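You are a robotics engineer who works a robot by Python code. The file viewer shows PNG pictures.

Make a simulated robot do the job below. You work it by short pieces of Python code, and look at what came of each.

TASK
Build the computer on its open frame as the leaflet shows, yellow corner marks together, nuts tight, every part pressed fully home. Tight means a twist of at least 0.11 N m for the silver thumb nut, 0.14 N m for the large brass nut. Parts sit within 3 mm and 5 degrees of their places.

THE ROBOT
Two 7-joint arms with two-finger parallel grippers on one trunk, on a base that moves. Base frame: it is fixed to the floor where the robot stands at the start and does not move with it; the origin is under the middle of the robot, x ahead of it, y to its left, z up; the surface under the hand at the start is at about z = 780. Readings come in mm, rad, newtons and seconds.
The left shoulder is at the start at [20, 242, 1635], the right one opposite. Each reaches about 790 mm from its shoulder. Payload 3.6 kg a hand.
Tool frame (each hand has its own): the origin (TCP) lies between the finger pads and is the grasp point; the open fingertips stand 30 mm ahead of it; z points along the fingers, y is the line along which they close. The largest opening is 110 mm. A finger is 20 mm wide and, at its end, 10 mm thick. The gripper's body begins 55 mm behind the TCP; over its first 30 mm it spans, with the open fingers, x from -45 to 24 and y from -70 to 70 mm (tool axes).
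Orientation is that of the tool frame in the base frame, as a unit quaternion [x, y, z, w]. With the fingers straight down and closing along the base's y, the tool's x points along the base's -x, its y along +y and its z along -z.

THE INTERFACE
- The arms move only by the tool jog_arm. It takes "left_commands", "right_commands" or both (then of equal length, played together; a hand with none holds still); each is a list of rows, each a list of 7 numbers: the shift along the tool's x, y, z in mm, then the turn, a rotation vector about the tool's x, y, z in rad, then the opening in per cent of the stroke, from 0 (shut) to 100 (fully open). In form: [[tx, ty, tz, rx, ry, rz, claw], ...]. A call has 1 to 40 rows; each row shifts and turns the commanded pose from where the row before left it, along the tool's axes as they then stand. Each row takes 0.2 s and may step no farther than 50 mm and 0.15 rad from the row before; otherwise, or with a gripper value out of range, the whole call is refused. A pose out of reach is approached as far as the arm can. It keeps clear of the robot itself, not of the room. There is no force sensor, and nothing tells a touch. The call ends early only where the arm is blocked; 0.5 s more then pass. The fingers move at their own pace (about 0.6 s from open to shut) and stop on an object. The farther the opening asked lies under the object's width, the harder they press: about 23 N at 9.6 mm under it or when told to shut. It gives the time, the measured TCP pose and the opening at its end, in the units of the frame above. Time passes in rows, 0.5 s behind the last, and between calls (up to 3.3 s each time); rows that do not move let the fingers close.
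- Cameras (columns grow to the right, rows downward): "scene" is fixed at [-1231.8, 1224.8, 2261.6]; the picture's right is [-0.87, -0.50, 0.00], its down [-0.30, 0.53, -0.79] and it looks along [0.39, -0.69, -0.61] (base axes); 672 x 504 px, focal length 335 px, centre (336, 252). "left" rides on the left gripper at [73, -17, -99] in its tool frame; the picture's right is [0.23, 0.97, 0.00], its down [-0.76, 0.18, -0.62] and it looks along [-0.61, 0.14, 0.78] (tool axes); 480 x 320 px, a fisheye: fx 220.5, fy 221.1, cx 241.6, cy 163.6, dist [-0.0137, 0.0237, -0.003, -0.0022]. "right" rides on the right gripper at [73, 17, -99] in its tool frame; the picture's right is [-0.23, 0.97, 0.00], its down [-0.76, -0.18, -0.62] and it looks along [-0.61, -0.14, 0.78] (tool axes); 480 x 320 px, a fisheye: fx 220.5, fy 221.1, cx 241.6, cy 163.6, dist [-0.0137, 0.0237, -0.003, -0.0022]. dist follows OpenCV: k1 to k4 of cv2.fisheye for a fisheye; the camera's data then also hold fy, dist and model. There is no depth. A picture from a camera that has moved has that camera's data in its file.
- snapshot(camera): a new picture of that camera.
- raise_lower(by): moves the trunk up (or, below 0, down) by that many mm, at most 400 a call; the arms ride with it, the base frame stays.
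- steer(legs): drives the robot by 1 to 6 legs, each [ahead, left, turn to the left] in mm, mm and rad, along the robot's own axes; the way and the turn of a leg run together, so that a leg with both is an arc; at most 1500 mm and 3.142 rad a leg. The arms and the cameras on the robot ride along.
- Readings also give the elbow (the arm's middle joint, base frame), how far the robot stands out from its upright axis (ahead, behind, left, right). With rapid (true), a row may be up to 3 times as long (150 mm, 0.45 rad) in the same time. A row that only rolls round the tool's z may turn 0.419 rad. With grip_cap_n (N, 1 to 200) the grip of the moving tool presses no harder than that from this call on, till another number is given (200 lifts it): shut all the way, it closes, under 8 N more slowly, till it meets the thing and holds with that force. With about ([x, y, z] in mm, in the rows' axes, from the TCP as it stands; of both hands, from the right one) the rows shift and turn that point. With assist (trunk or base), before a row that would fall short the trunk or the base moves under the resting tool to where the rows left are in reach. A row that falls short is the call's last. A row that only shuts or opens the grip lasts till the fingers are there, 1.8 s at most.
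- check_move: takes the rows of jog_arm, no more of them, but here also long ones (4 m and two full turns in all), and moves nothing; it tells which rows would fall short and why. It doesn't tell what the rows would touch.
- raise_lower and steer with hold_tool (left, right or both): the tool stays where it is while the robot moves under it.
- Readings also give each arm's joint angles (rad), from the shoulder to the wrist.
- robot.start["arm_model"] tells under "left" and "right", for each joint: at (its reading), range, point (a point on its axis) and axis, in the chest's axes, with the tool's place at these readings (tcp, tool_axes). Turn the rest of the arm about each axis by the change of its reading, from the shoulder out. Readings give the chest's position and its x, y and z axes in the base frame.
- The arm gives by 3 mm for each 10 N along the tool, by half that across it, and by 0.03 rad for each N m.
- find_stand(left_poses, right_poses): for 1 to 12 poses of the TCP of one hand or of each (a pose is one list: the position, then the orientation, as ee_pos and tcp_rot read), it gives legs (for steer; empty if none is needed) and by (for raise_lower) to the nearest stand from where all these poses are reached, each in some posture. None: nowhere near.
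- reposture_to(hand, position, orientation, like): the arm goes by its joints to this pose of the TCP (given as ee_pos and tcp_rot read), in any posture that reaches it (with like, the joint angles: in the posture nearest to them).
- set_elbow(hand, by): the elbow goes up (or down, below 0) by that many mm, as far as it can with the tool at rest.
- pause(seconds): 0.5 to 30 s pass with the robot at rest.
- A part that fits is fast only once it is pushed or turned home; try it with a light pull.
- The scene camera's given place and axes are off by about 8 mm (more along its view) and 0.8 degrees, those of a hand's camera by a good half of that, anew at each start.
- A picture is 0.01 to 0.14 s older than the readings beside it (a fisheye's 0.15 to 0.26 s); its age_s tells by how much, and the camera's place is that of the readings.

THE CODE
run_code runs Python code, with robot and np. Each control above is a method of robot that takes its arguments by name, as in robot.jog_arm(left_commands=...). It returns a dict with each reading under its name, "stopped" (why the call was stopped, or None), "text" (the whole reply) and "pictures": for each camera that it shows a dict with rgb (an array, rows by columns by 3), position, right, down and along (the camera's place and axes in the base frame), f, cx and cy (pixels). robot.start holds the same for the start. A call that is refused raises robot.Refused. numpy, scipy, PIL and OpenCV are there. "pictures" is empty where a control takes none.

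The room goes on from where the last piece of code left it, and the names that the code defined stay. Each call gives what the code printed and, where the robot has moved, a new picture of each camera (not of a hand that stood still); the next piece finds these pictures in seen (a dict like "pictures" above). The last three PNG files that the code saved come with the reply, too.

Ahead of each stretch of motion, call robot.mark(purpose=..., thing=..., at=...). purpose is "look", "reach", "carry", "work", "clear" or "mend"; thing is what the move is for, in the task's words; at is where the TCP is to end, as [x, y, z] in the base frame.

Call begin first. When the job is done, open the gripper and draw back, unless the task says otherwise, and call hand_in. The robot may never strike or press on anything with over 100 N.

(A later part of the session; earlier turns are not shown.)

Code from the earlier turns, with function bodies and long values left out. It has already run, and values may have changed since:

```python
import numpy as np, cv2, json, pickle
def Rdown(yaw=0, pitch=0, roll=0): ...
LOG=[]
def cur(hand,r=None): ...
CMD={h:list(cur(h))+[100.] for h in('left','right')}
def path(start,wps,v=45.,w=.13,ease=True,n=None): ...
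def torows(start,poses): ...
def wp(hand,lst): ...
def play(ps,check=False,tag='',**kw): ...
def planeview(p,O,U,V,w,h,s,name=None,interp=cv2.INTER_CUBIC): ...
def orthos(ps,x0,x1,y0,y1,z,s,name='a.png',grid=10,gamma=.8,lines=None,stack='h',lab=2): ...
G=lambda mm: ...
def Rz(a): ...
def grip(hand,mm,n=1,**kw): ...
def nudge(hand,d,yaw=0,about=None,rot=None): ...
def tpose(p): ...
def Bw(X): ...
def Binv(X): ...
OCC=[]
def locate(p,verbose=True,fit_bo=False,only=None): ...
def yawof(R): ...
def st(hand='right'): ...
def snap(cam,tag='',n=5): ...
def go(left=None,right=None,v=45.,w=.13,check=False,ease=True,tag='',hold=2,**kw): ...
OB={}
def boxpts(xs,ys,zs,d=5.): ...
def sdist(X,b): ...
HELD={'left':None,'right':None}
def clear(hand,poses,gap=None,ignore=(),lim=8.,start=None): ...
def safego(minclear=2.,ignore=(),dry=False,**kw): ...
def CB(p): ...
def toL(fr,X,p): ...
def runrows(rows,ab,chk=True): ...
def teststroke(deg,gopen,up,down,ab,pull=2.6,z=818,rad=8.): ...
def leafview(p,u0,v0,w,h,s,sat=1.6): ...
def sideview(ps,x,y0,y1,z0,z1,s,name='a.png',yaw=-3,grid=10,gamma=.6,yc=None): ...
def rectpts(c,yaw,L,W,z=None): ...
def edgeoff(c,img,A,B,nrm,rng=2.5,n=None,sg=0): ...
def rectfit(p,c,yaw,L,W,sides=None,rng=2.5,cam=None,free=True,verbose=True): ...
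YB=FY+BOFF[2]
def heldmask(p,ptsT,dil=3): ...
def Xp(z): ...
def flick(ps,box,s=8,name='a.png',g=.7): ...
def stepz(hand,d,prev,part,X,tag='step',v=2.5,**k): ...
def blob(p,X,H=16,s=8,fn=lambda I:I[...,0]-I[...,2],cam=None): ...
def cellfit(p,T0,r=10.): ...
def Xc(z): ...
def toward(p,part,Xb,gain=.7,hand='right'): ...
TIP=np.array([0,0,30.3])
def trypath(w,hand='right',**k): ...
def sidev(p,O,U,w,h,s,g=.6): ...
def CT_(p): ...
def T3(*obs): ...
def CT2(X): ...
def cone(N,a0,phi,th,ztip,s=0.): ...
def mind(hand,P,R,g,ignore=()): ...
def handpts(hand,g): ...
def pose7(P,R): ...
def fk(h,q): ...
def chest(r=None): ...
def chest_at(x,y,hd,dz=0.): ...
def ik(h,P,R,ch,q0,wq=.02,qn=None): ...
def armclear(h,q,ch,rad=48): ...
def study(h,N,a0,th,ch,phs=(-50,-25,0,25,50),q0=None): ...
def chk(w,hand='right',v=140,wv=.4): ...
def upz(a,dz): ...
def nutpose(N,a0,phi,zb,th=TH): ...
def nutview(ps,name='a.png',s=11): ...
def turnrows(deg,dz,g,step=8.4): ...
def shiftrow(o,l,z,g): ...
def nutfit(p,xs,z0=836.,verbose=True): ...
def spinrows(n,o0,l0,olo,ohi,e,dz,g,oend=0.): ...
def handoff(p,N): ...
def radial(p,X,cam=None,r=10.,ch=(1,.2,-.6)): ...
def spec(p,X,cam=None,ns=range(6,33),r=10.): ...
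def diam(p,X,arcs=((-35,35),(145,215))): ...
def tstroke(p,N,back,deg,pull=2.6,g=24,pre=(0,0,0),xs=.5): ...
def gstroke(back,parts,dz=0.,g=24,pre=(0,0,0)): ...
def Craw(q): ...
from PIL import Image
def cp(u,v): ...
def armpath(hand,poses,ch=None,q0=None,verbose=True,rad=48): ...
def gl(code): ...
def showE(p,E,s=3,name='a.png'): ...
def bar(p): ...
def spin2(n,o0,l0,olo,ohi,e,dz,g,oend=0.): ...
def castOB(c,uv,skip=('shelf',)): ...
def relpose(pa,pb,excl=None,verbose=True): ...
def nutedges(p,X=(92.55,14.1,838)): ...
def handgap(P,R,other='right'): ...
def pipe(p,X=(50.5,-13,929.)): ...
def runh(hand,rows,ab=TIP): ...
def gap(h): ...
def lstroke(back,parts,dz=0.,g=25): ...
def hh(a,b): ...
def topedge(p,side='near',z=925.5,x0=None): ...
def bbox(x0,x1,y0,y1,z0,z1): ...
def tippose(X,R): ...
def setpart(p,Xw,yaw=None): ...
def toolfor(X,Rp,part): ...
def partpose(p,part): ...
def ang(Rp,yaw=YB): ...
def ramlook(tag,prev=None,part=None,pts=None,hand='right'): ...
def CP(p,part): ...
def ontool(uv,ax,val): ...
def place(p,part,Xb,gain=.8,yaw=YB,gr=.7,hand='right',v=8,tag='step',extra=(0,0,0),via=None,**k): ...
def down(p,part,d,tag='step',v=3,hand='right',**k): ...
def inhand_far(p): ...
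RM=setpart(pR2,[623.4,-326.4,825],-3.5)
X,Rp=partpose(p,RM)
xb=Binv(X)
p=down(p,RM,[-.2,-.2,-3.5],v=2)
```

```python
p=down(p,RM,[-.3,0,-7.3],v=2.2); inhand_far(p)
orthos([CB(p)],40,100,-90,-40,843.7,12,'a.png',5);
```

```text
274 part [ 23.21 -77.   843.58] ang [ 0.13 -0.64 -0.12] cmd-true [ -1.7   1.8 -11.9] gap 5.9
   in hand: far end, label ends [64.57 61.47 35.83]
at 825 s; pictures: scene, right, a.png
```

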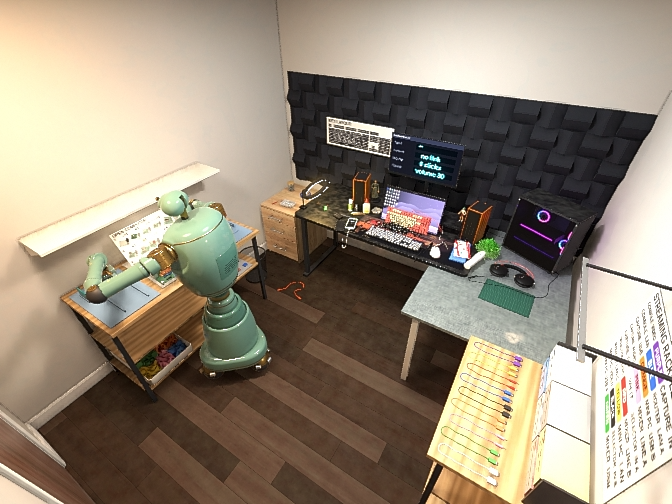

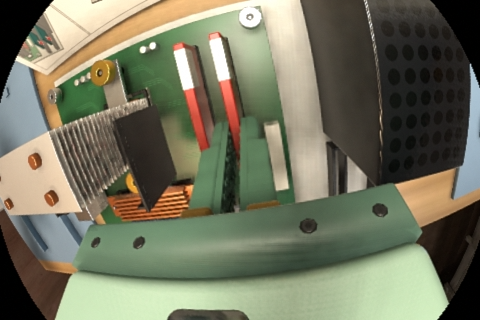

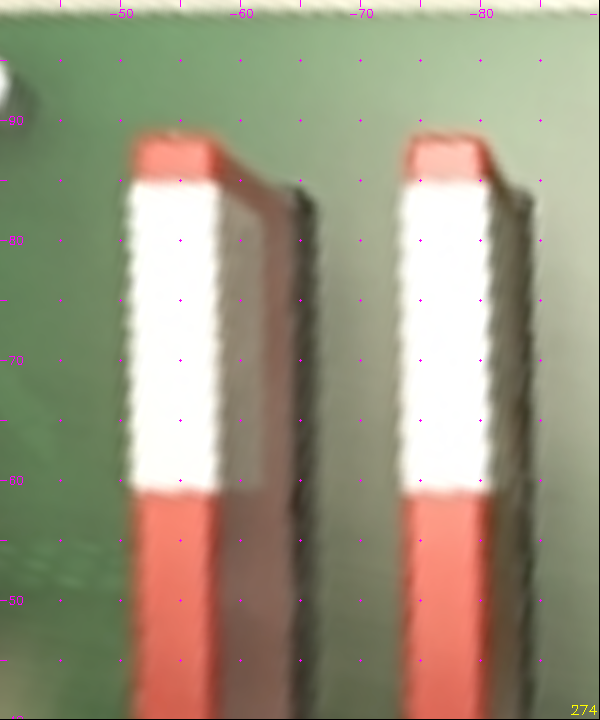

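```python
p=down(p,RM,[1.0,0,10.4],v=4)
OB['ramS2']=bbox(-42.5,88.5,-80.7,-73.7,807,843.7); OCC.append(('B',[-43,89,-81,-73.4,807,844,272]))
orthos([LOG[i] for i in(215,216,255,220,235)],695,750,-170,-60,868,2.6*1.0,'a.png',10)
im=orthos([LOG[i] for i in(215,216,255,220)],695,750,-170,-60,868,6,None,10); Image.fromarray(np.vstack([im[:,:1320],im[:,1320:]])).save('a.png')
im=orthos([CB(LOG[i]) for i in(248,256,194,214,259,270)],-5,45,-45,72,892,5.6,None,10,gamma=.45); w_=im.shape[1]//3; Image.fromarray(np.vstack([im[:,:w_],im[:,w_:2*w_],im[:,2*w_:]])).save('b.png')
print([(i,CB(LOG[i])['position'].round().tolist()) for i in(248,256,194,214,259,270)])
```

```text
275 part [ 23.2  -77.17 843.8 ] ang [ 0.1  -0.24 -0.08] cmd-true [-0.8  1.9 -1.7] gap 5.9
[(248, [-33.0, 33.0, 1018.0]), (256, [26.0, 31.0, 1001.0]), (194, [15.0, -4.0, 998.0]), (214, [-3.0, -4.0, 1023.0]), (259, [59.0, -79.0, 1017.0]), (270, [59.0, -97.0, 989.0])]
at 826 s; pictures: scene, a.png, b.png
```

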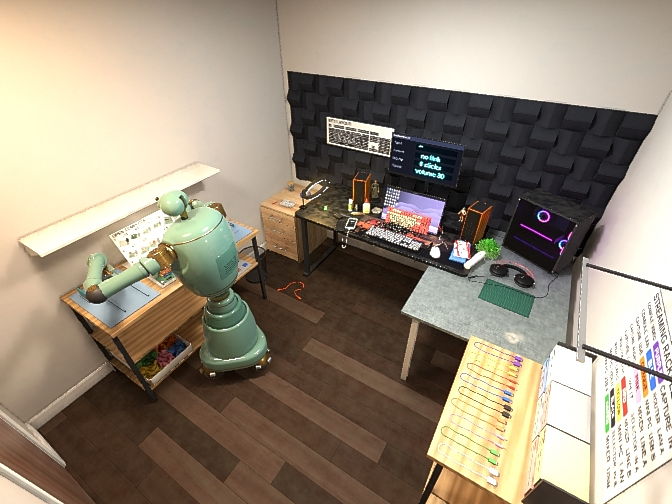

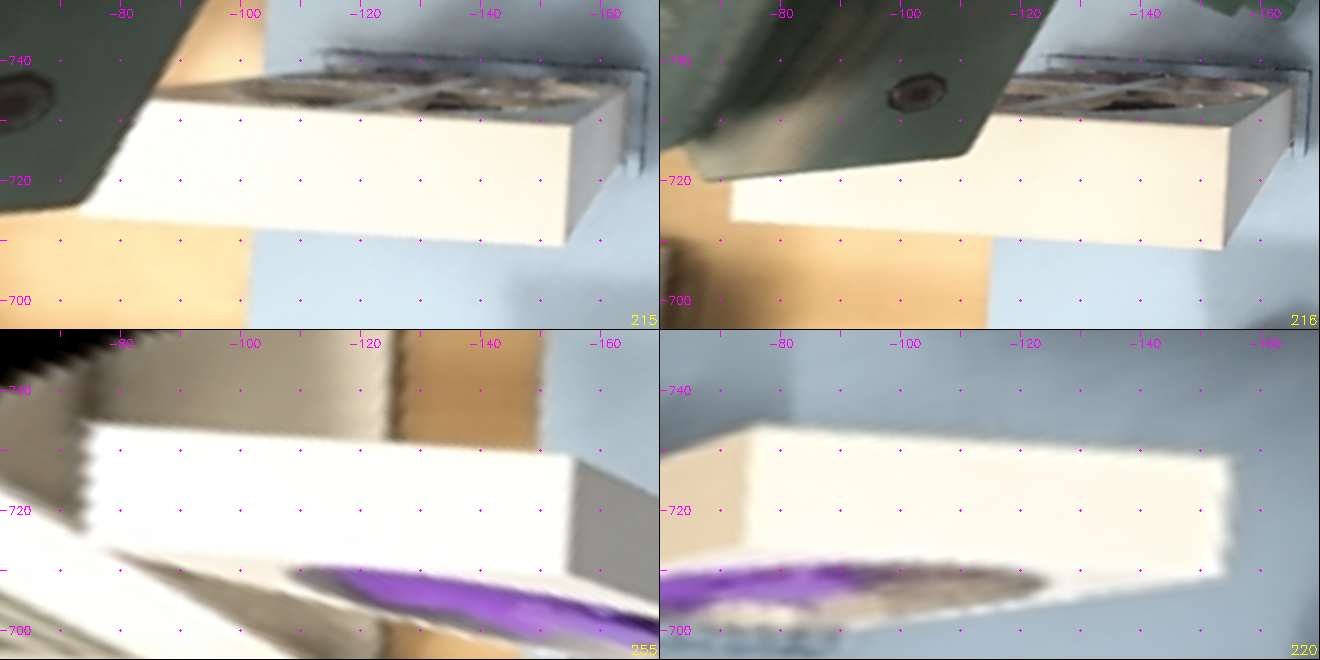

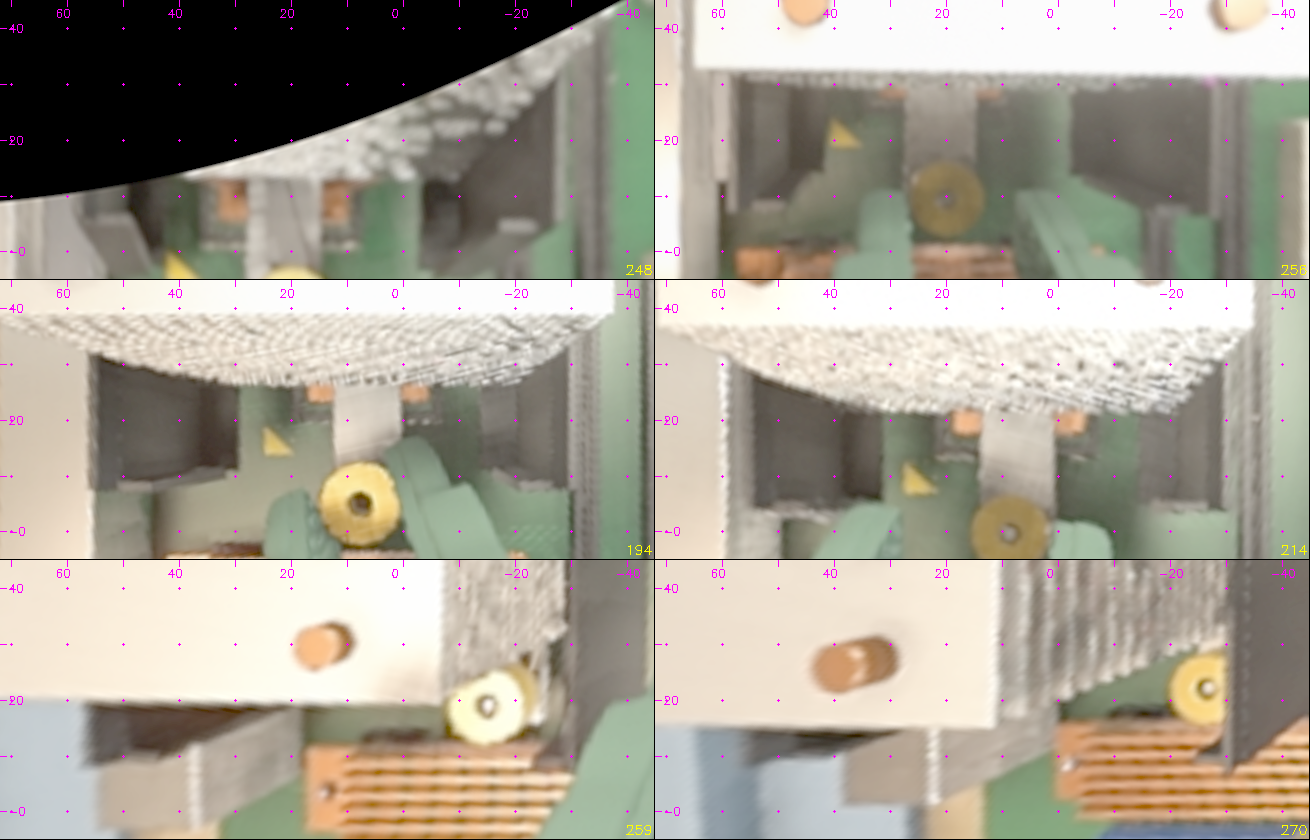

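```python
for z in(925.,926.5):
    rectfit(LOG[256],[46.3,13.5,z],0,31.5,80,sides={'-x':[(-36,36)],'+y':[(-13,-2)],'-y':[(-13,13)]},cam=CB(LOG[256]),free=True)
    rectfit(LOG[259],[46.3,13.5,z],0,31.5,80,cam=CB(LOG[259]))
    rectfit(LOG[270],[46.3,13.5,z],0,31.5,80,cam=CB(LOG[270]),sides={'-x':[(-36,36)],'+x':[(-36,36)],'+y':[(-13,13)],'-y':[(-13,13)]})
im=orthos([CB(LOG[i]) for i in(256,259,260,270,274)],0,64,-40,-16,891,11,None,2,gamma=.45,lab=2); Image.fromarray(im).save('a.png')
im=orthos([CB(LOG[i]) for i in(256,245,194,199,200)],0,34,42,66,891,11,None,2,gamma=.4,lab=2); Image.fromarray(im).save('b.png')
```

```text
rect 256 [ 45.99  14.19 925.  ] yaw -0.86 L 31.50 W 80.54 med 0.01 n 42
rect 259 [ 46.34  14.09 925.  ] yaw -0.68 L 32.03 W 80.31 med 0.08 n 82
rect 270 [ 46.36  14.62 925.  ] yaw -0.86 L 32.10 W 81.10 med 0.08 n 76
rect 256 [ 45.92  14.53 926.5 ] yaw -0.86 L 31.50 W 79.00 med 0.01 n 42
rect 259 [ 46.55  12.56 926.5 ] yaw -0.69 L 31.51 W 79.00 med 0.09 n 82
rect 270 [ 46.66  12.   926.5 ] yaw -0.84 L 31.35 W 79.22 med 0.09 n 76
at 826 s; pictures: a.png, b.png
```

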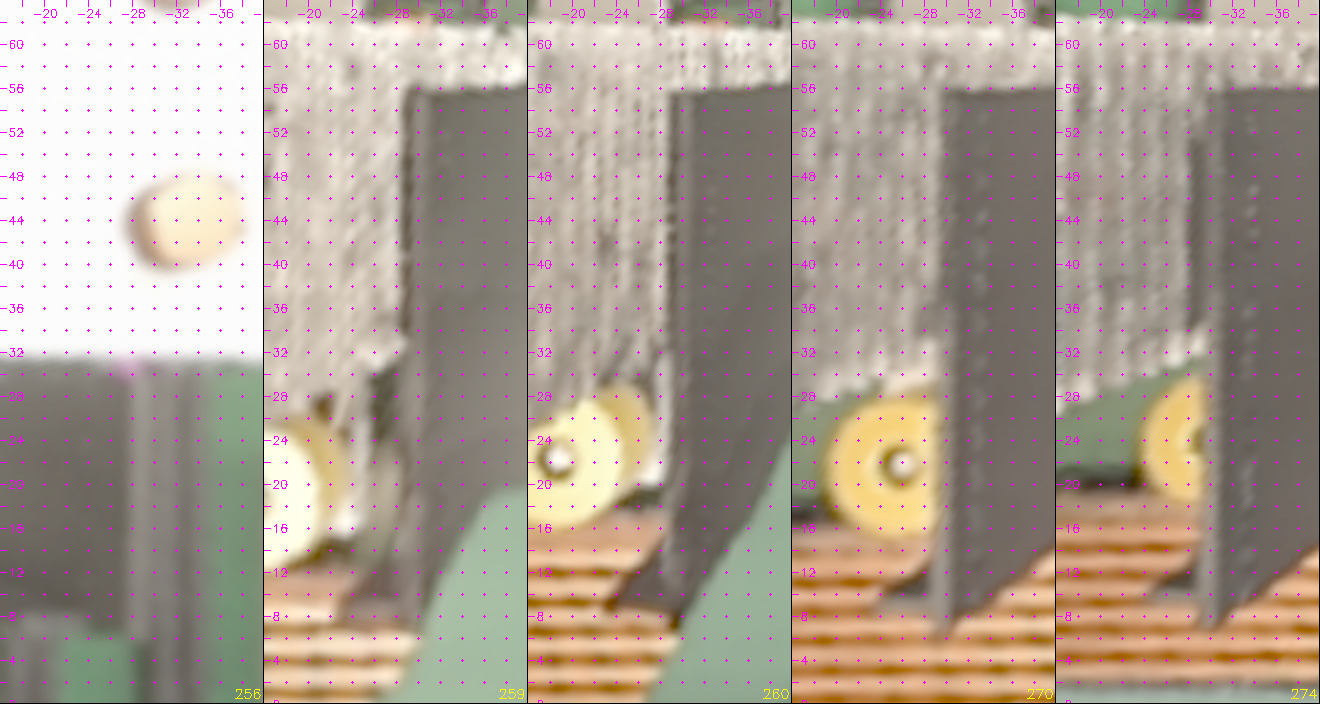

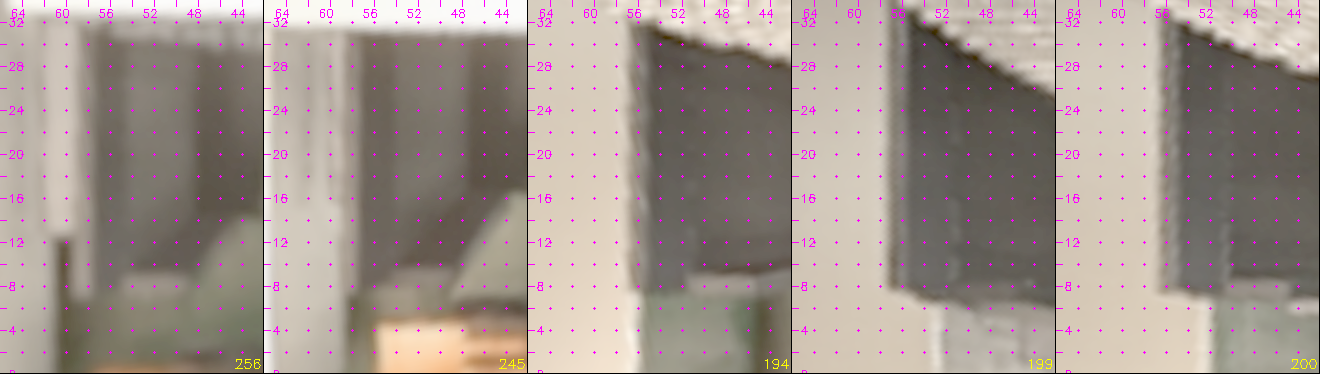

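```python
HELD['right']=None
OB['fan']=dict(c=np.array([721.8,-114.6,828.]),h=np.array([10,40,40.]),R=Rz(-3.4)); print(OB['fanrest'],OB['card'],OB['gpu'],OB['gpubr'])
Pc,Rc0,_=CMD['right']
Rg=Rdown(176.6,-15); Pg=tippose([720.3,-114.5,856],Rg)+[-2,1.5,-2]
w=[(Pc+[0,0,22],Rc0,G(11)),(np.array([590,175,945.]),Rc0,G(16)),(np.array([640,10,945.]),Rg,G(70)),(Pg+[-12,8,42],Rg,G(96)),(Pg+[0,0,22],Rg,G(96)),(Pg,Rg,G(96))]
sv=CMD['right'][2]; CMD['right'][2]=G(11); pp=path(CMD['right'],wp('right',w),42,.13); CMD['right'][2]=sv
armpath('right',pp); clear('right',pp,ignore=('ramS2',),lim=20); print(robot.check_move(right_commands=torows(CMD['right'],pp))['text'])
```

```text
{'c': array([ 722. , -114. ,  794.5]), 'h': array([16. , 47. ,  7.5]), 'R': array([[ 0.999,  0.052,  0.   ],
       [-0.052,  0.999, -0.   ],
       [-0.   ,  0.   ,  1.   ]])} {'c': array([ 632. , -156. ,  813.5]), 'h': array([ 8. , 40. , 26.5]), 'R': array([[ 0.999,  0.052,  0.   ],
       [-0.052,  0.999, -0.   ],
       [-0.   ,  0.   ,  1.   ]])} {'c': array([ 790.5, -262. ,  826. ]), 'h': array([ 9.5, 76. , 29. ]), 'R': array([[ 0.999,  0.052,  0.   ],
       [-0.052,  0.999, -0.   ],
       [-0.   ,  0.   ,  1.   ]])} {'c': array([ 794.  , -186.5 ,  830.75]), 'h': array([10.  ,  1.5 , 33.75]), 'R': array([[ 0.999,  0.052,  0.   ],
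       [-0.052,  0.999, -0.   ],
       [-0.   ,  0.   ,  1.   ]])}
(0, 63, 'fins', np.float64(0.0), [593.0, -53.0, 1116.0], [1.52, 0.5, -1.78, 2.18, 1.61, -1.87, -0.52])
(1, 56, 'shelf', np.float64(0.0), [589.0, -78.0, 1136.0], [1.58, 0.59, -1.74, 2.25, 1.7, -1.91, -0.54])
(2, 54, 'shelf', np.float64(0.0), [581.0, -104.0, 1156.0], [1.65, 0.68, -1.68, 2.31, 1.8, -1.94, -0.58])
(3, 62, 'shelf', np.float64(0.0), [563.0, -140.0, 1158.0], [1.65, 0.81, -1.69, 2.34, 1.76, -1.88, -0.71])
(4, 71, 'shelf', np.float64(0.0), [540.0, -173.0, 1161.0], [1.65, 0.94, -1.7, 2.35, 1.73, -1.83, -0.85])
(5, 79, 'shelf', np.float64(0.0), [514.0, -201.0, 1164.0], [1.66, 1.06, -1.7, 2.35, 1.7, -1.76, -1.01])
(6, 69, 'shelf', np.float64(0.0), [487.0, -225.0, 1167.0], [1.66, 1.17, -1.7, 2.33, 1.68, -1.7, -1.18])
(7, 60, 'shelf', np.float64(0.0), [462.0, -243.0, 1169.0], [1.67, 1.28, -1.7, 2.3, 1.67, -1.64, -1.35])
(8, 51, 'shelf', np.float64(0.0), [445.0, -252.0, 1169.0], [1.66, 1.34, -1.71, 2.23, 1.66, -1.57, -1.49])
(9, 44, 'shelf', np.float64(0.0), [433.0, -259.0, 1170.0], [1.66, 1.38, -1.71, 2.15, 1.66, -1.51, -1.63])
(10, 40, 'shelf', np.float64(0.0), [424.0, -263.0, 1170.0], [1.65, 1.41, -1.72, 2.06, 1.66, -1.46, -1.77])
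(11, 38, 'shelf', np.float64(0.0), [419.0, -265.0, 1170.0], [1.65, 1.43, -1.72, 1.97, 1.68, -1.4, -1.91])
(12, 53, 'shelf', np.float64(0.0), [427.0, -261.0, 1166.0], [1.62, 1.4, -1.75, 1.89, 1.64, -1.32, -1.96])
(13, 71, 'shelf', np.float64(0.0), [432.0, -259.0, 1161.0], [1.58, 1.38, -1.78, 1.86, 1.59, -1.25, -1.97])
(13, 71, 'shelf', np.float64(0.0), [432.0, -259.0, 1161.0], [1.58, 1.38, -1.78, 1.86, 1.59, -1.25, -1.97])
arm min (11, 38, 'shelf')
right clearance <20: {('finger', 'railR'): (19.8, 0), ('finger', 'ramS1'): (0.8, 0), ('body', 'fins'): (8.4, 0), ('body', 'pipes'): (11.0, 0), ('finger', 'psu'): (18.4, 2), ('finger', 'fan'): (7.6, 13)} of 14 rows
every row is in reach
at 826 s; pictures: scene
```

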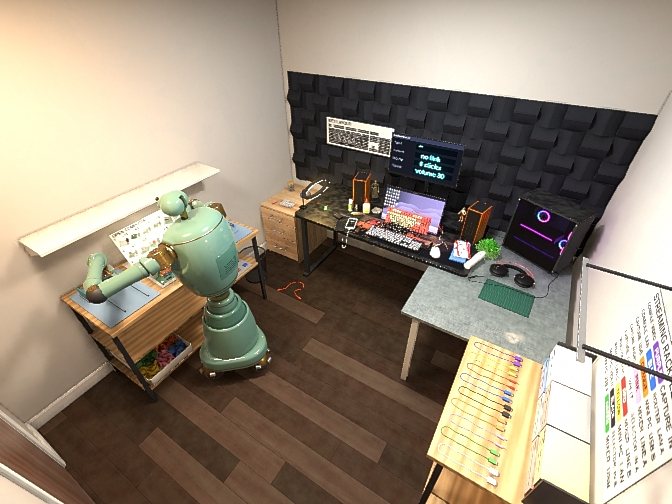

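```python
robot.mark(purpose='clear',thing='RAM module',at=[float(a) for a in Pc+[0,0,22]])
grip('right',11,2)
robot.mark(purpose='reach',thing='fan',at=[float(a) for a in Pg])
pp=path(CMD['right'],wp('right',w),38,.13); pp=[(Pc+[0,0,8],Rc0,G(11))]+pp[:-1]+[(Pg+[0,0,8],Rg,G(96))]+[pp[-1]]*3
play({'right':pp}); st()
pF=snap('right','fan low'); P,R=tpose(pF); print((P+R@TIP).round(2),yawof(R))
for z in(867.,868.5): a=rectfit(pF,[721.8,-114.6,z],-3.4,20,80,sides={'+x':[(-30,30)],'-x':[(-25,25)]},free=True)
orthos([pF],690,750,-175,-55,868,8,'a.png',10);
```

```text
right [ 713.8 -114.2  885.5] yaw 176.7 c-m [-3.3  1.7 -2.2] [-0.19 -0.05 -0.19] gap 95.9 q7 -1.979 bow -0.153 None
[ 720.49 -114.2   855.77] 176.73480097897803
rect 276 [ 722.03 -114.61  867.  ] yaw -3.65 L 20.04 W 80.00 med 0.11 n 43
rect 276 [ 722.44 -114.64  868.5 ] yaw -3.65 L 19.82 W 80.00 med 0.1 n 43
at 831 s; pictures: scene, right, a.png
```

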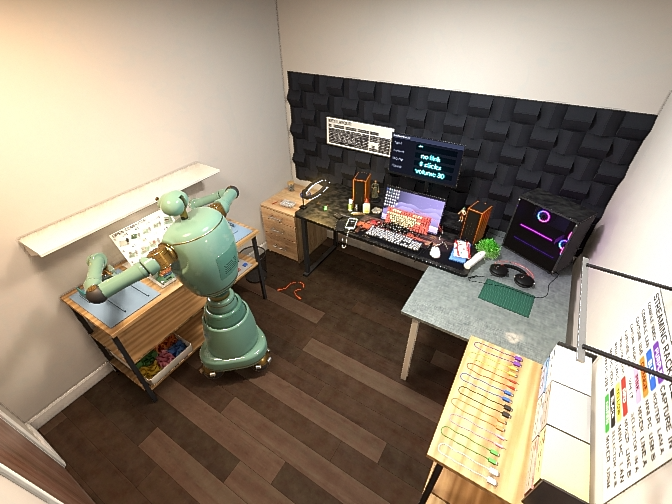

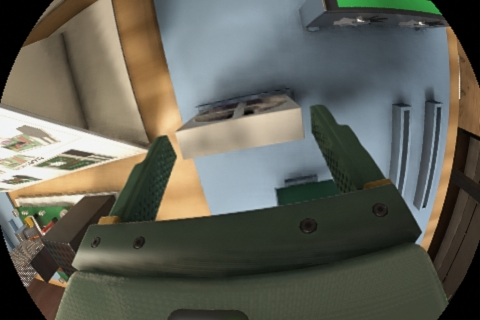

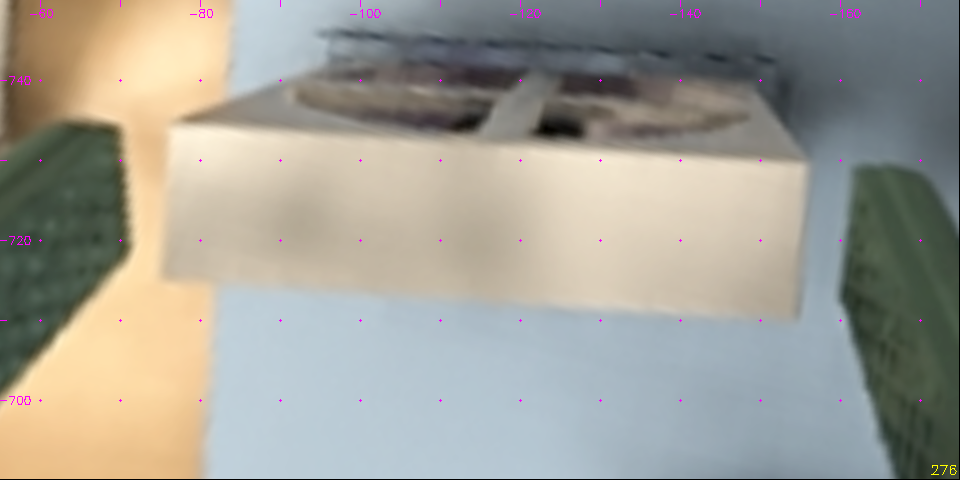

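```python
Pn_,Rn_=nudge('right',[0,-1.3,0],-.3,about=CMD['right'][0]+CMD['right'][1]@TIP)
play({'right':[(Pn_,Rn_,G(90)),(Pn_,Rn_,G(84)),(Pn_,Rn_,G(78)),(Pn_,Rn_,G(68)),(Pn_,Rn_,0),(Pn_,Rn_,0),(Pn_,Rn_,0)]}); st()
pF2=snap('right','fan grip')
a=rectfit(pF2,[722.3,-115.4,867.8],-3.6,20,80,sides={'+x':[(-30,30)],'-x':[(-28,28)],'+y':[(-8,-1)]},free=False)
FN=setpart(pF2,a[0],-3.6); print(FN[0].round(2),FN[1].round(3)); FN[0][1]=0
a=rectfit(pF2,[0,0,0],0,20,80,sides={'+x':[(-30,30)],'-x':[(-28,28)]},free=True,cam=CP(pF2,FN))
orthos([CP(pF2,FN)],-25,25,-55,55,0,9,'a.png',5);
```

```text
right [ 712.1 -114.9  886.3] yaw 176.1 c-m [-1.6  1.1 -3. ] [-0.6   0.08  0.03] gap 79.2 q7 -1.974 bow -0.1531 None
rect 277 [ 721.67 -114.81  867.8 ] yaw -3.70 L 20.00 W 80.00 med 0.08 n 48
[ 4.63 -0.74 20.5 ] [[ 0.966  0.     0.26 ]
 [ 0.    -1.     0.   ]
 [ 0.26   0.    -0.966]]
rect 277 [0.02 0.   0.  ] yaw -0.10 L 20.11 W 80.00 med 0.1 n 46
at 833 s; pictures: scene, right, a.png
```

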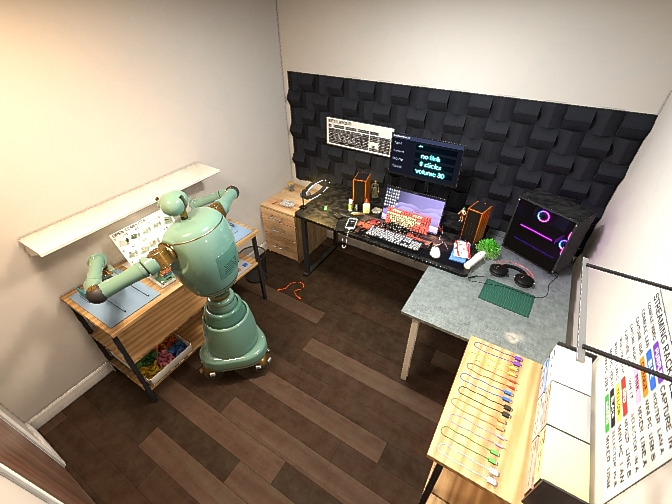

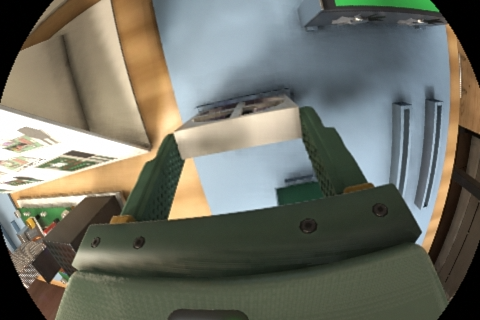

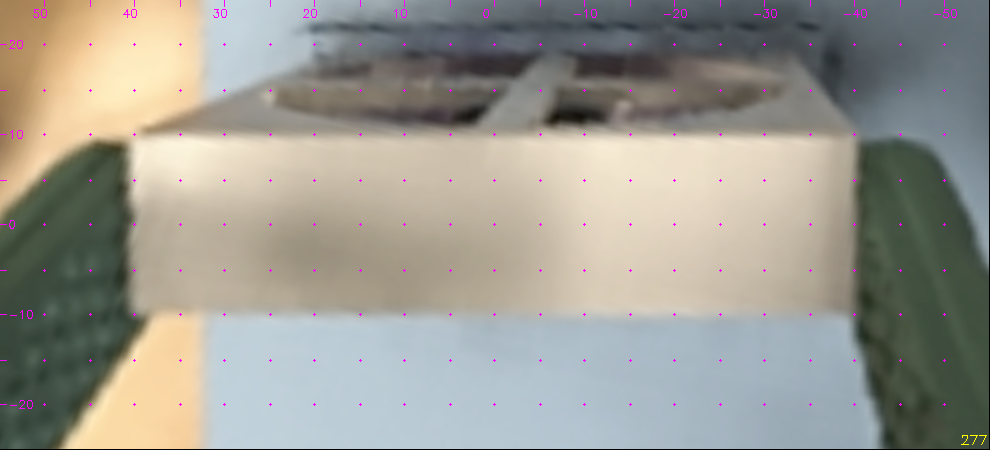

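```python
HELD['right']=boxpts((-10,10),(-40,40),(-80,0),4)@FN[1].T+FN[0]; FY_=YB-.8
fanOB=OB.pop('fan')
for k in('fins','pipes'): print(k,Binv(OB[k]['c']).round(1),OB[k]['h'])
OB['fins']=bbox(30,62.6,-26.3,54.7,845,925.5); OB['pipes']=bbox(35,58,-16.5,44,925,931)
OB['railR']=bbox(6.5,56,-29.5,-26.5,830,892); OB['railL']=bbox(6.5,56,55.5,58,830,892)
Pc,Rc0,_=CMD['right']
Ph_,Rh_=toolfor(Bw(np.array([15.5,14.5,981.])),Rz(FY_),FN); Ph_=Ph_+[-1.5,1.8,-3.3]
w=[(Pc+[0,0,26],Rc0,0),(np.array([668,-70,965.]),Rc0),(np.array([640,20,1006.]),Rh_),(np.array([585,190,1006.]),Rh_),(Ph_+[-5,-20,6],Rh_),(Ph_,Rh_)]
pp=path(CMD['right'],wp('right',w),40,.13); armpath('right',pp); clear('right',pp,ignore=('fanrest',),lim=20); chk(w,'right',40,.13); print(Ph_)
```

```text
fins [ 46.4  13.5 885.4] [16.  40.5 40.4]
pipes [ 46.1  14.7 927.3] [12. 30.  2.]
(0, 50, 'shelf', np.float64(0.0), [424.0, -262.0, 1159.0], [1.47, 1.4, -1.56, 1.89, 1.65, -1.37, -1.96])
(2, 27, 'shelf', np.float64(0.0), [414.0, -267.0, 1167.0], [1.52, 1.44, -1.52, 2.07, 1.72, -1.53, -1.78])
(4, 27, 'shelf', np.float64(0.0), [428.0, -261.0, 1170.0], [1.57, 1.4, -1.47, 2.22, 1.81, -1.71, -1.52])
(6, 39, 'shelf', np.float64(0.0), [471.0, -237.0, 1171.0], [1.63, 1.24, -1.42, 2.31, 1.95, -1.92, -1.16])
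(8, 61, 'shelf', np.float64(0.0), [525.0, -191.0, 1166.0], [1.63, 1.01, -1.43, 2.36, 2.01, -2.05, -0.83])
(10, 50, 'shelf', np.float64(0.0), [571.0, -125.0, 1163.0], [1.64, 0.76, -1.44, 2.34, 2.08, -2.16, -0.54])
(12, 36, 'shelf', np.float64(0.0), [600.0, -50.0, 1160.0], [1.65, 0.5, -1.46, 2.24, 2.12, -2.23, -0.35])
(14, 30, 'shelf', np.float64(0.0), [608.0, 21.0, 1159.0], [1.65, 0.27, -1.48, 2.06, 2.11, -2.25, -0.29])
(15, 33, 'shelf', np.float64(0.0), [608.0, 39.0, 1156.0], [1.64, 0.21, -1.49, 1.99, 2.08, -2.23, -0.32])
arm min (3, 24, 'shelf')
right clearance <20: {('held', 'table'): (9.7, 0), ('held', 'psu'): (15.2, 11), ('held', 'fins'): (-2.3, 13), ('held', 'pipes'): (2.7, 13), ('held', 'railR'): (6.2, 15), ('held', 'railL'): (5.7, 15)} of 16 rows
every row is in reach
[580.04  310.957 996.298]
at 833 s; pictures: scene
```

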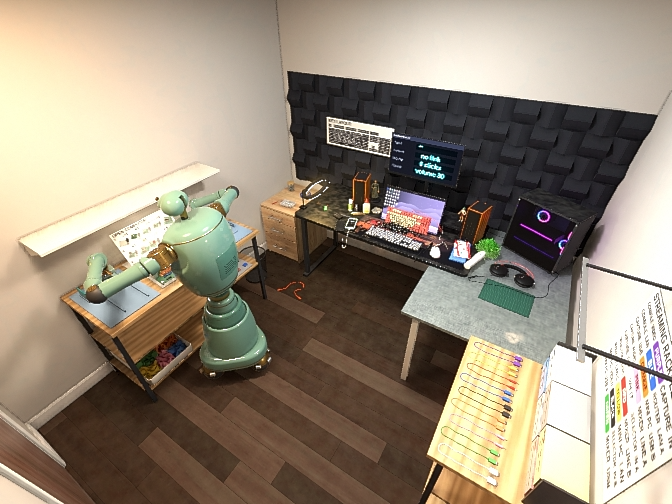

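```python
w=[(Pc+[0,0,26],Rc0,0),(np.array([668,-70,965.]),Rc0),(np.array([635,20,1006.]),Rh_),(np.array([563,195,1006.]),Rh_),(Ph_+[-12,-8,8],Rh_),(Ph_,Rh_)]
pp=path(CMD['right'],wp('right',w),40,.13); armpath('right',pp,verbose=False); c_=clear('right',pp,ignore=('fanrest',),lim=20)
robot.mark(purpose='carry',thing='fan',at=[float(a) for a in Ph_])
ok=safego(right=w,v=40,w=.13,minclear=5,ignore=('fanrest',),hold=3); st()
if ok:
    p=ramlook('fan over',part=FN); a=rectfit(p,[0,0,0],0,20,80,sides={'+x':[(-30,30)],'-x':[(-28,28)]},free=True,cam=CP(p,FN))
    rectfit(p,[46.3,14.2,925.3],-.8,32,80,cam=CB(p),sides={'+x':[(-36,36)],'+y':[(-5,13)],'-y':[(-5,13)]},free=False)
    im,d=showE(p,locate(p)); im.save('a.png')
```

```text
arm min (3, 24, 'shelf')
right clearance <20: {('held', 'table'): (9.7, 0), ('held', 'psu'): (15.2, 11), ('held', 'fins'): (5.7, 15), ('held', 'pipes'): (10.8, 15), ('held', 'railR'): (6.2, 15), ('held', 'railL'): (5.7, 15)} of 16 rows
right clearance <8: {('held', 'fins'): (5.7, 15), ('held', 'railL'): (5.7, 15), ('held', 'railR'): (6.2, 15)} of 16 rows
every row is in reach
right [580.2 308.3 999.4] yaw 172.9 c-m [-0.2  2.7 -3.1] [-0.11  0.17 -0.2 ] gap 79.1 q7 -0.449 bow -0.1527 None
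loc 278 n 336 med 0.16 e [-0.48  0.85  0.51] [ 0.07  0.02 -0.05] sd [0.32 0.41 0.22]
278 part [ 14.    14.6  981.53] ang [ 0.18 -0.07 -0.56] cmd-true [ 0.   1.6 -3.8] gap 79.1
rect 278 [ 0.68 -0.    0.  ] yaw -0.06 L 21.54 W 80.00 med 0.11 n 46
rect 278 [ 46.76  13.98 925.3 ] yaw -0.71 L 32.00 W 80.00 med 0.1 n 42
loc 278 n 336 med 0.16 e [-0.48  0.85  0.51] [ 0.07  0.02 -0.05] sd [0.32 0.41 0.22]
at 837 s; pictures: scene, right, a.png
```

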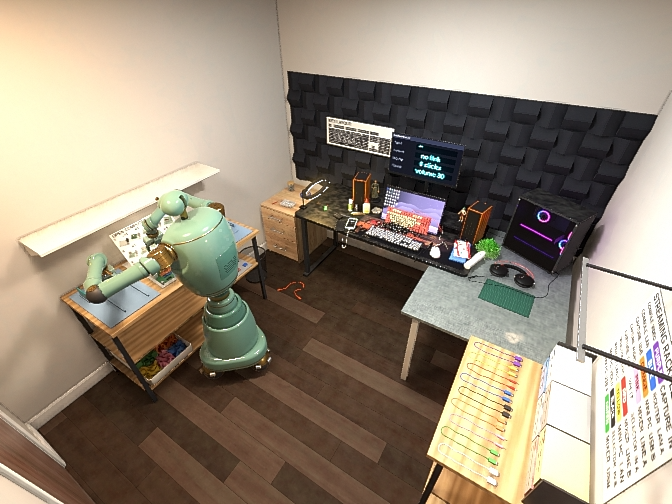

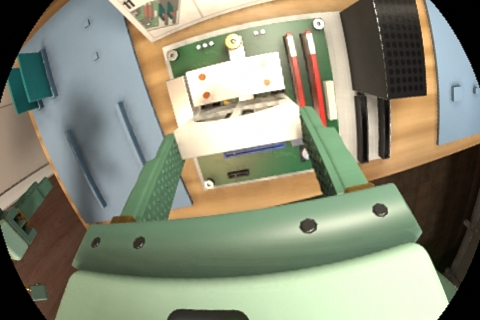

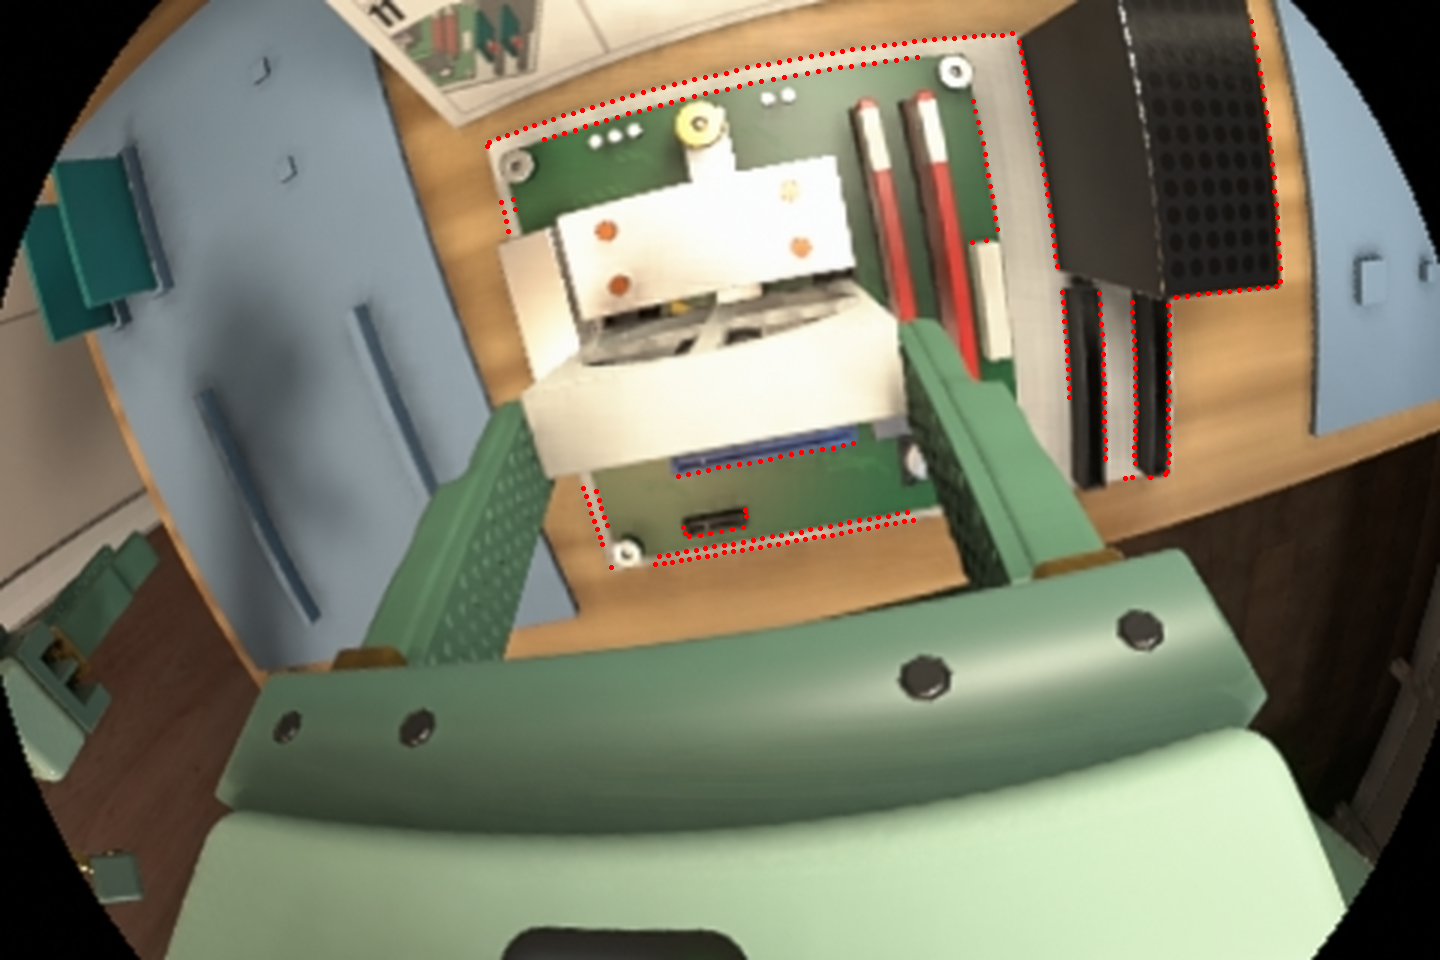

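```python
c=CP(p,FN); img=p['rgb'].astype(float)**.8
I1=orthos([c],-5,35,-50,50,-80,10,None,5); I2=orthos([CB(p)],10,50,-36,64,925.3,10,None,5)
Image.fromarray(np.vstack([I1,I2])).save('a.png'); print(c['position'])
```

```text
[ 35.062 -18.695 131.336]
at 837 s; pictures: a.png
```

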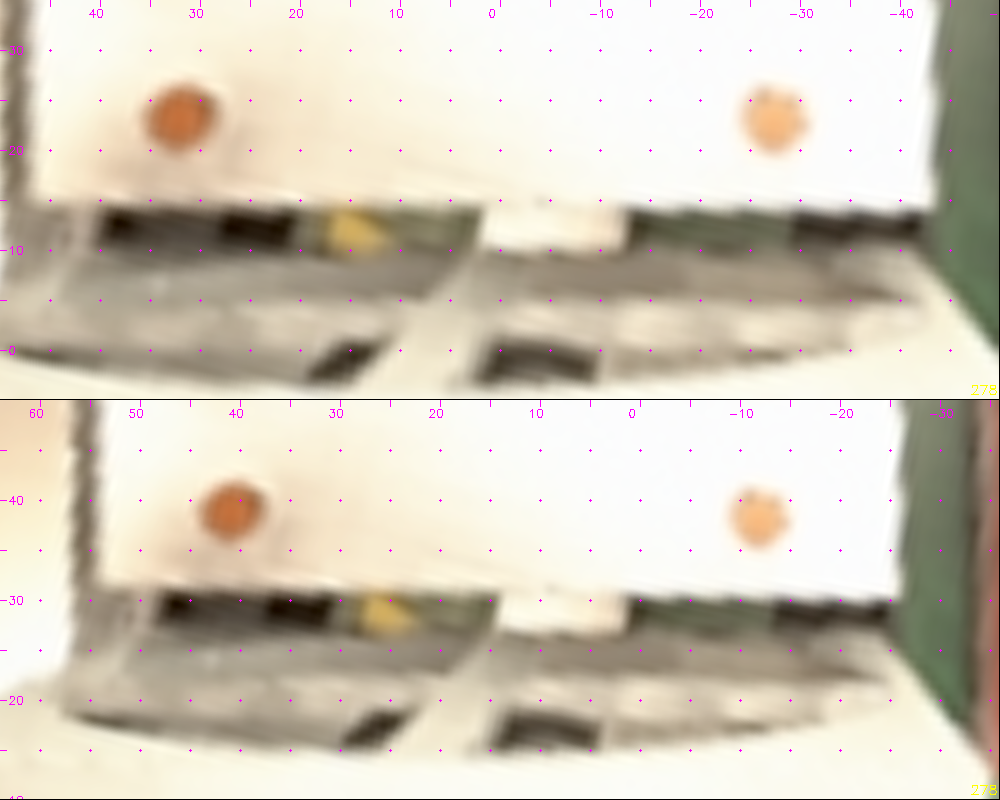

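```python
def plate(p):
    a=rectfit(p,[46.3,14.2,925.3],-.8,32,80,cam=CB(p),sides={'+x':[(-36,36)],'+y':[(-5,13)],'-y':[(-5,13)]},free=False,verbose=False); X,Rp=partpose(p,FN)
    bot=Binv(X+Rp@[0,0,-80.]); d=a[0][:2]-[46.3,14.2]; print('   plate off',d.round(2),'yaw %.2f'%a[1],'fan top',(Binv(X)[:2]-d).round(2),'bottom',(bot[:2]-d).round(2),'z %.1f'%bot[2]); return d
p=place(p,FN,[20.0,14.2,974],1.0,yaw=FY_,v=4); d=plate(p)
```

```text
279 part [ 19.77  13.6  972.72] ang [ 0.09 -0.09 -0.59] cmd-true [ 0.3  2.2 -2.5] gap 79.1
   plate off [ 0.3  -0.25] yaw -0.64 fan top [19.47 13.85] bottom [19.59 13.98] z 892.7
at 838 s; pictures: scene, right
```

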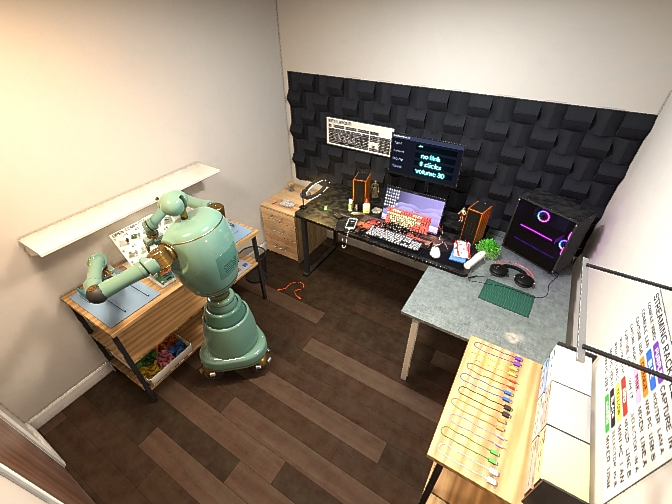

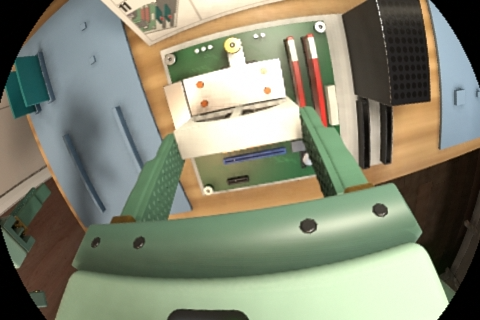

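```python
go(right=[nudge('right',Rz(YB)@np.array([.2,.6,-.5]))],ease=False,hold=0)
p=down(p,FN,[0,0,-6],v=3); plate(p)
if (CMD['right'][0]-tpose(p)[0])[2]>-4.5:
    p=down(p,FN,[0,0,-9],v=3.5); plate(p)
```

```text
280 part [ 19.94  14.08 967.16] ang [ 0.08 -0.   -0.63] cmd-true [ 0.4  2.3 -3.5] gap 79.1
   plate off [ 0.27 -0.37] yaw -0.66 fan top [19.67 14.45] bottom [19.68 14.56] z 887.2
281 part [ 20.21  14.37 959.17] ang [ 0.25  0.1  -0.73] cmd-true [ 0.   2.1 -4.5] gap 79.1
   plate off [ 0.4  -0.17] yaw -0.63 fan top [19.8  14.54] bottom [19.67 14.89] z 879.2
at 841 s; pictures: scene, right
```

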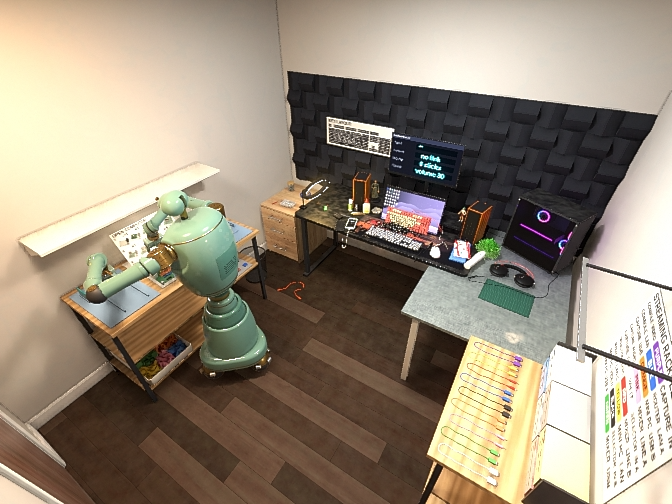

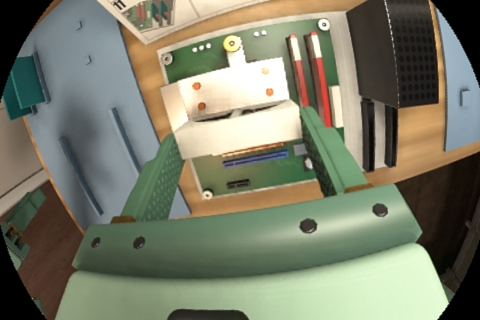

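```python
p=down(p,FN,[0,0,-5],v=2.5); plate(p)
if (CMD['right'][0]-tpose(p)[0])[2]>-5.5:
    p=down(p,FN,[0,0,-16],v=4); plate(p)
    if (CMD['right'][0]-tpose(p)[0])[2]>-5.5:
        p=down(p,FN,[0,0,-15],v=4); plate(p)
```

```text
282 part [ 20.19  14.64 952.67] ang [ 0.19  0.06 -0.72] cmd-true [ 0.   1.8 -3. ] gap 79.1
   plate off [ 0.39 -0.09] yaw -0.65 fan top [19.8  14.73] bottom [19.72 15.  ] z 872.7
283 part [ 20.25  14.88 938.53] ang [ 0.13  0.08 -0.82] cmd-true [-0.1  1.6 -4.9] gap 79.1
   plate off [ 0.4  -0.56] yaw -0.71 fan top [19.84 15.44] bottom [19.73 15.62] z 858.5
284 part [ 19.97  14.33 925.35] ang [ 0.38 -0.08 -0.69] cmd-true [ 0.3  2.2 -6.6] gap 79.1
   plate off [ 0.33 -0.41] yaw -0.72 fan top [19.64 14.74] bottom [19.75 15.27] z 845.3
at 844 s; pictures: scene, right
```

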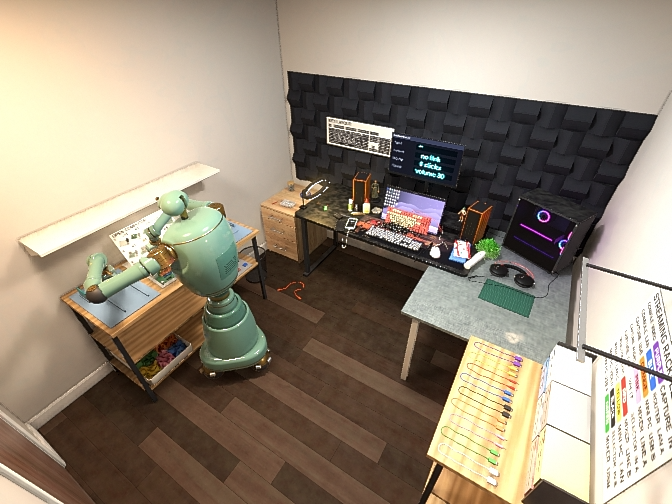

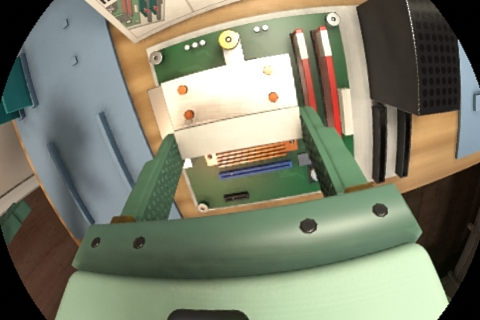

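```python
robot.mark(purpose='work',thing='fan',at=[float(a) for a in cur('right')[0]])
p=down(p,FN,[-.2,0,-3],v=2); plate(p)
p=down(p,FN,[-.2,0,-2.8],v=2); plate(p)
orthos([CP(LOG[282],FN),CP(p,FN)],-25,50,-55,55,0,6,'a.png',5,gamma=1.5);
```

```text
285 part [ 19.91  14.26 925.26] ang [ 0.52 -0.1  -0.67] cmd-true [ 0.2  2.3 -9.6] gap 79.1
   plate off [ 0.2  -0.35] yaw -0.71 fan top [19.71 14.6 ] bottom [19.86 15.33] z 845.3
286 part [ 19.94  14.33 925.07] ang [ 0.49 -0.35 -0.67] cmd-true [  0.1   2.3 -12.1] gap 79.2
   plate off [ 0.22 -0.35] yaw -0.71 fan top [19.72 14.68] bottom [20.2  15.36] z 845.1
at 846 s; pictures: scene, a.png
```

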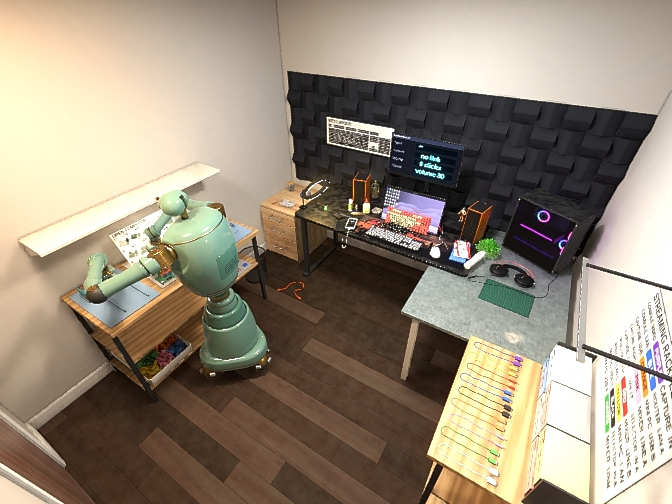

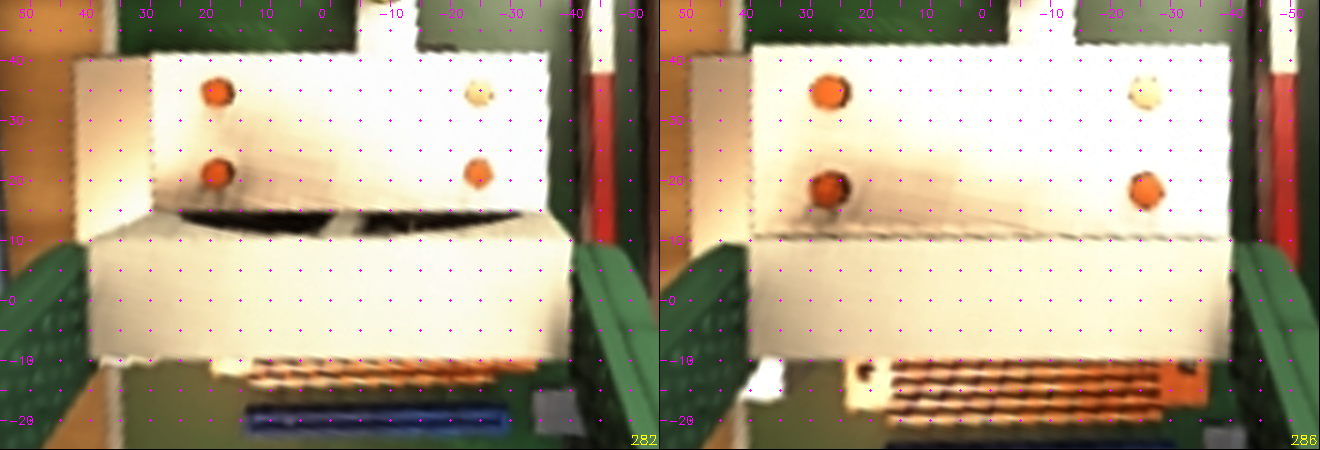

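```python
ims=[]
for i in(246,274,233):
    I=planeview(CB(LOG[i]),np.array([-5,-29.,930]),np.array([1.,0,0]),np.array([0,0,-1.]),75,115,6); I=np.ascontiguousarray((255*(I/255.)**.55).astype(np.uint8))
    for z in range(820,930,10): cv2.line(I,(0,int((930-z)*6)),(25,int((930-z)*6)),(255,0,255),1); cv2.putText(I,str(z),(27,int((930-z)*6)+4),0,.4,(255,0,255),1)
    ims.append(I)
Image.fromarray(np.hstack(ims)).save('a.png')
print([k for k in('r3','r4','r5') if k in globals()])
Image.fromarray(LOG[220]['rgb']).crop((110,130,400,240)).resize((1450,550),Image.LANCZOS).save('b.png')
```

```text
['r3', 'r4', 'r5']
at 846 s; pictures: a.png, b.png
```

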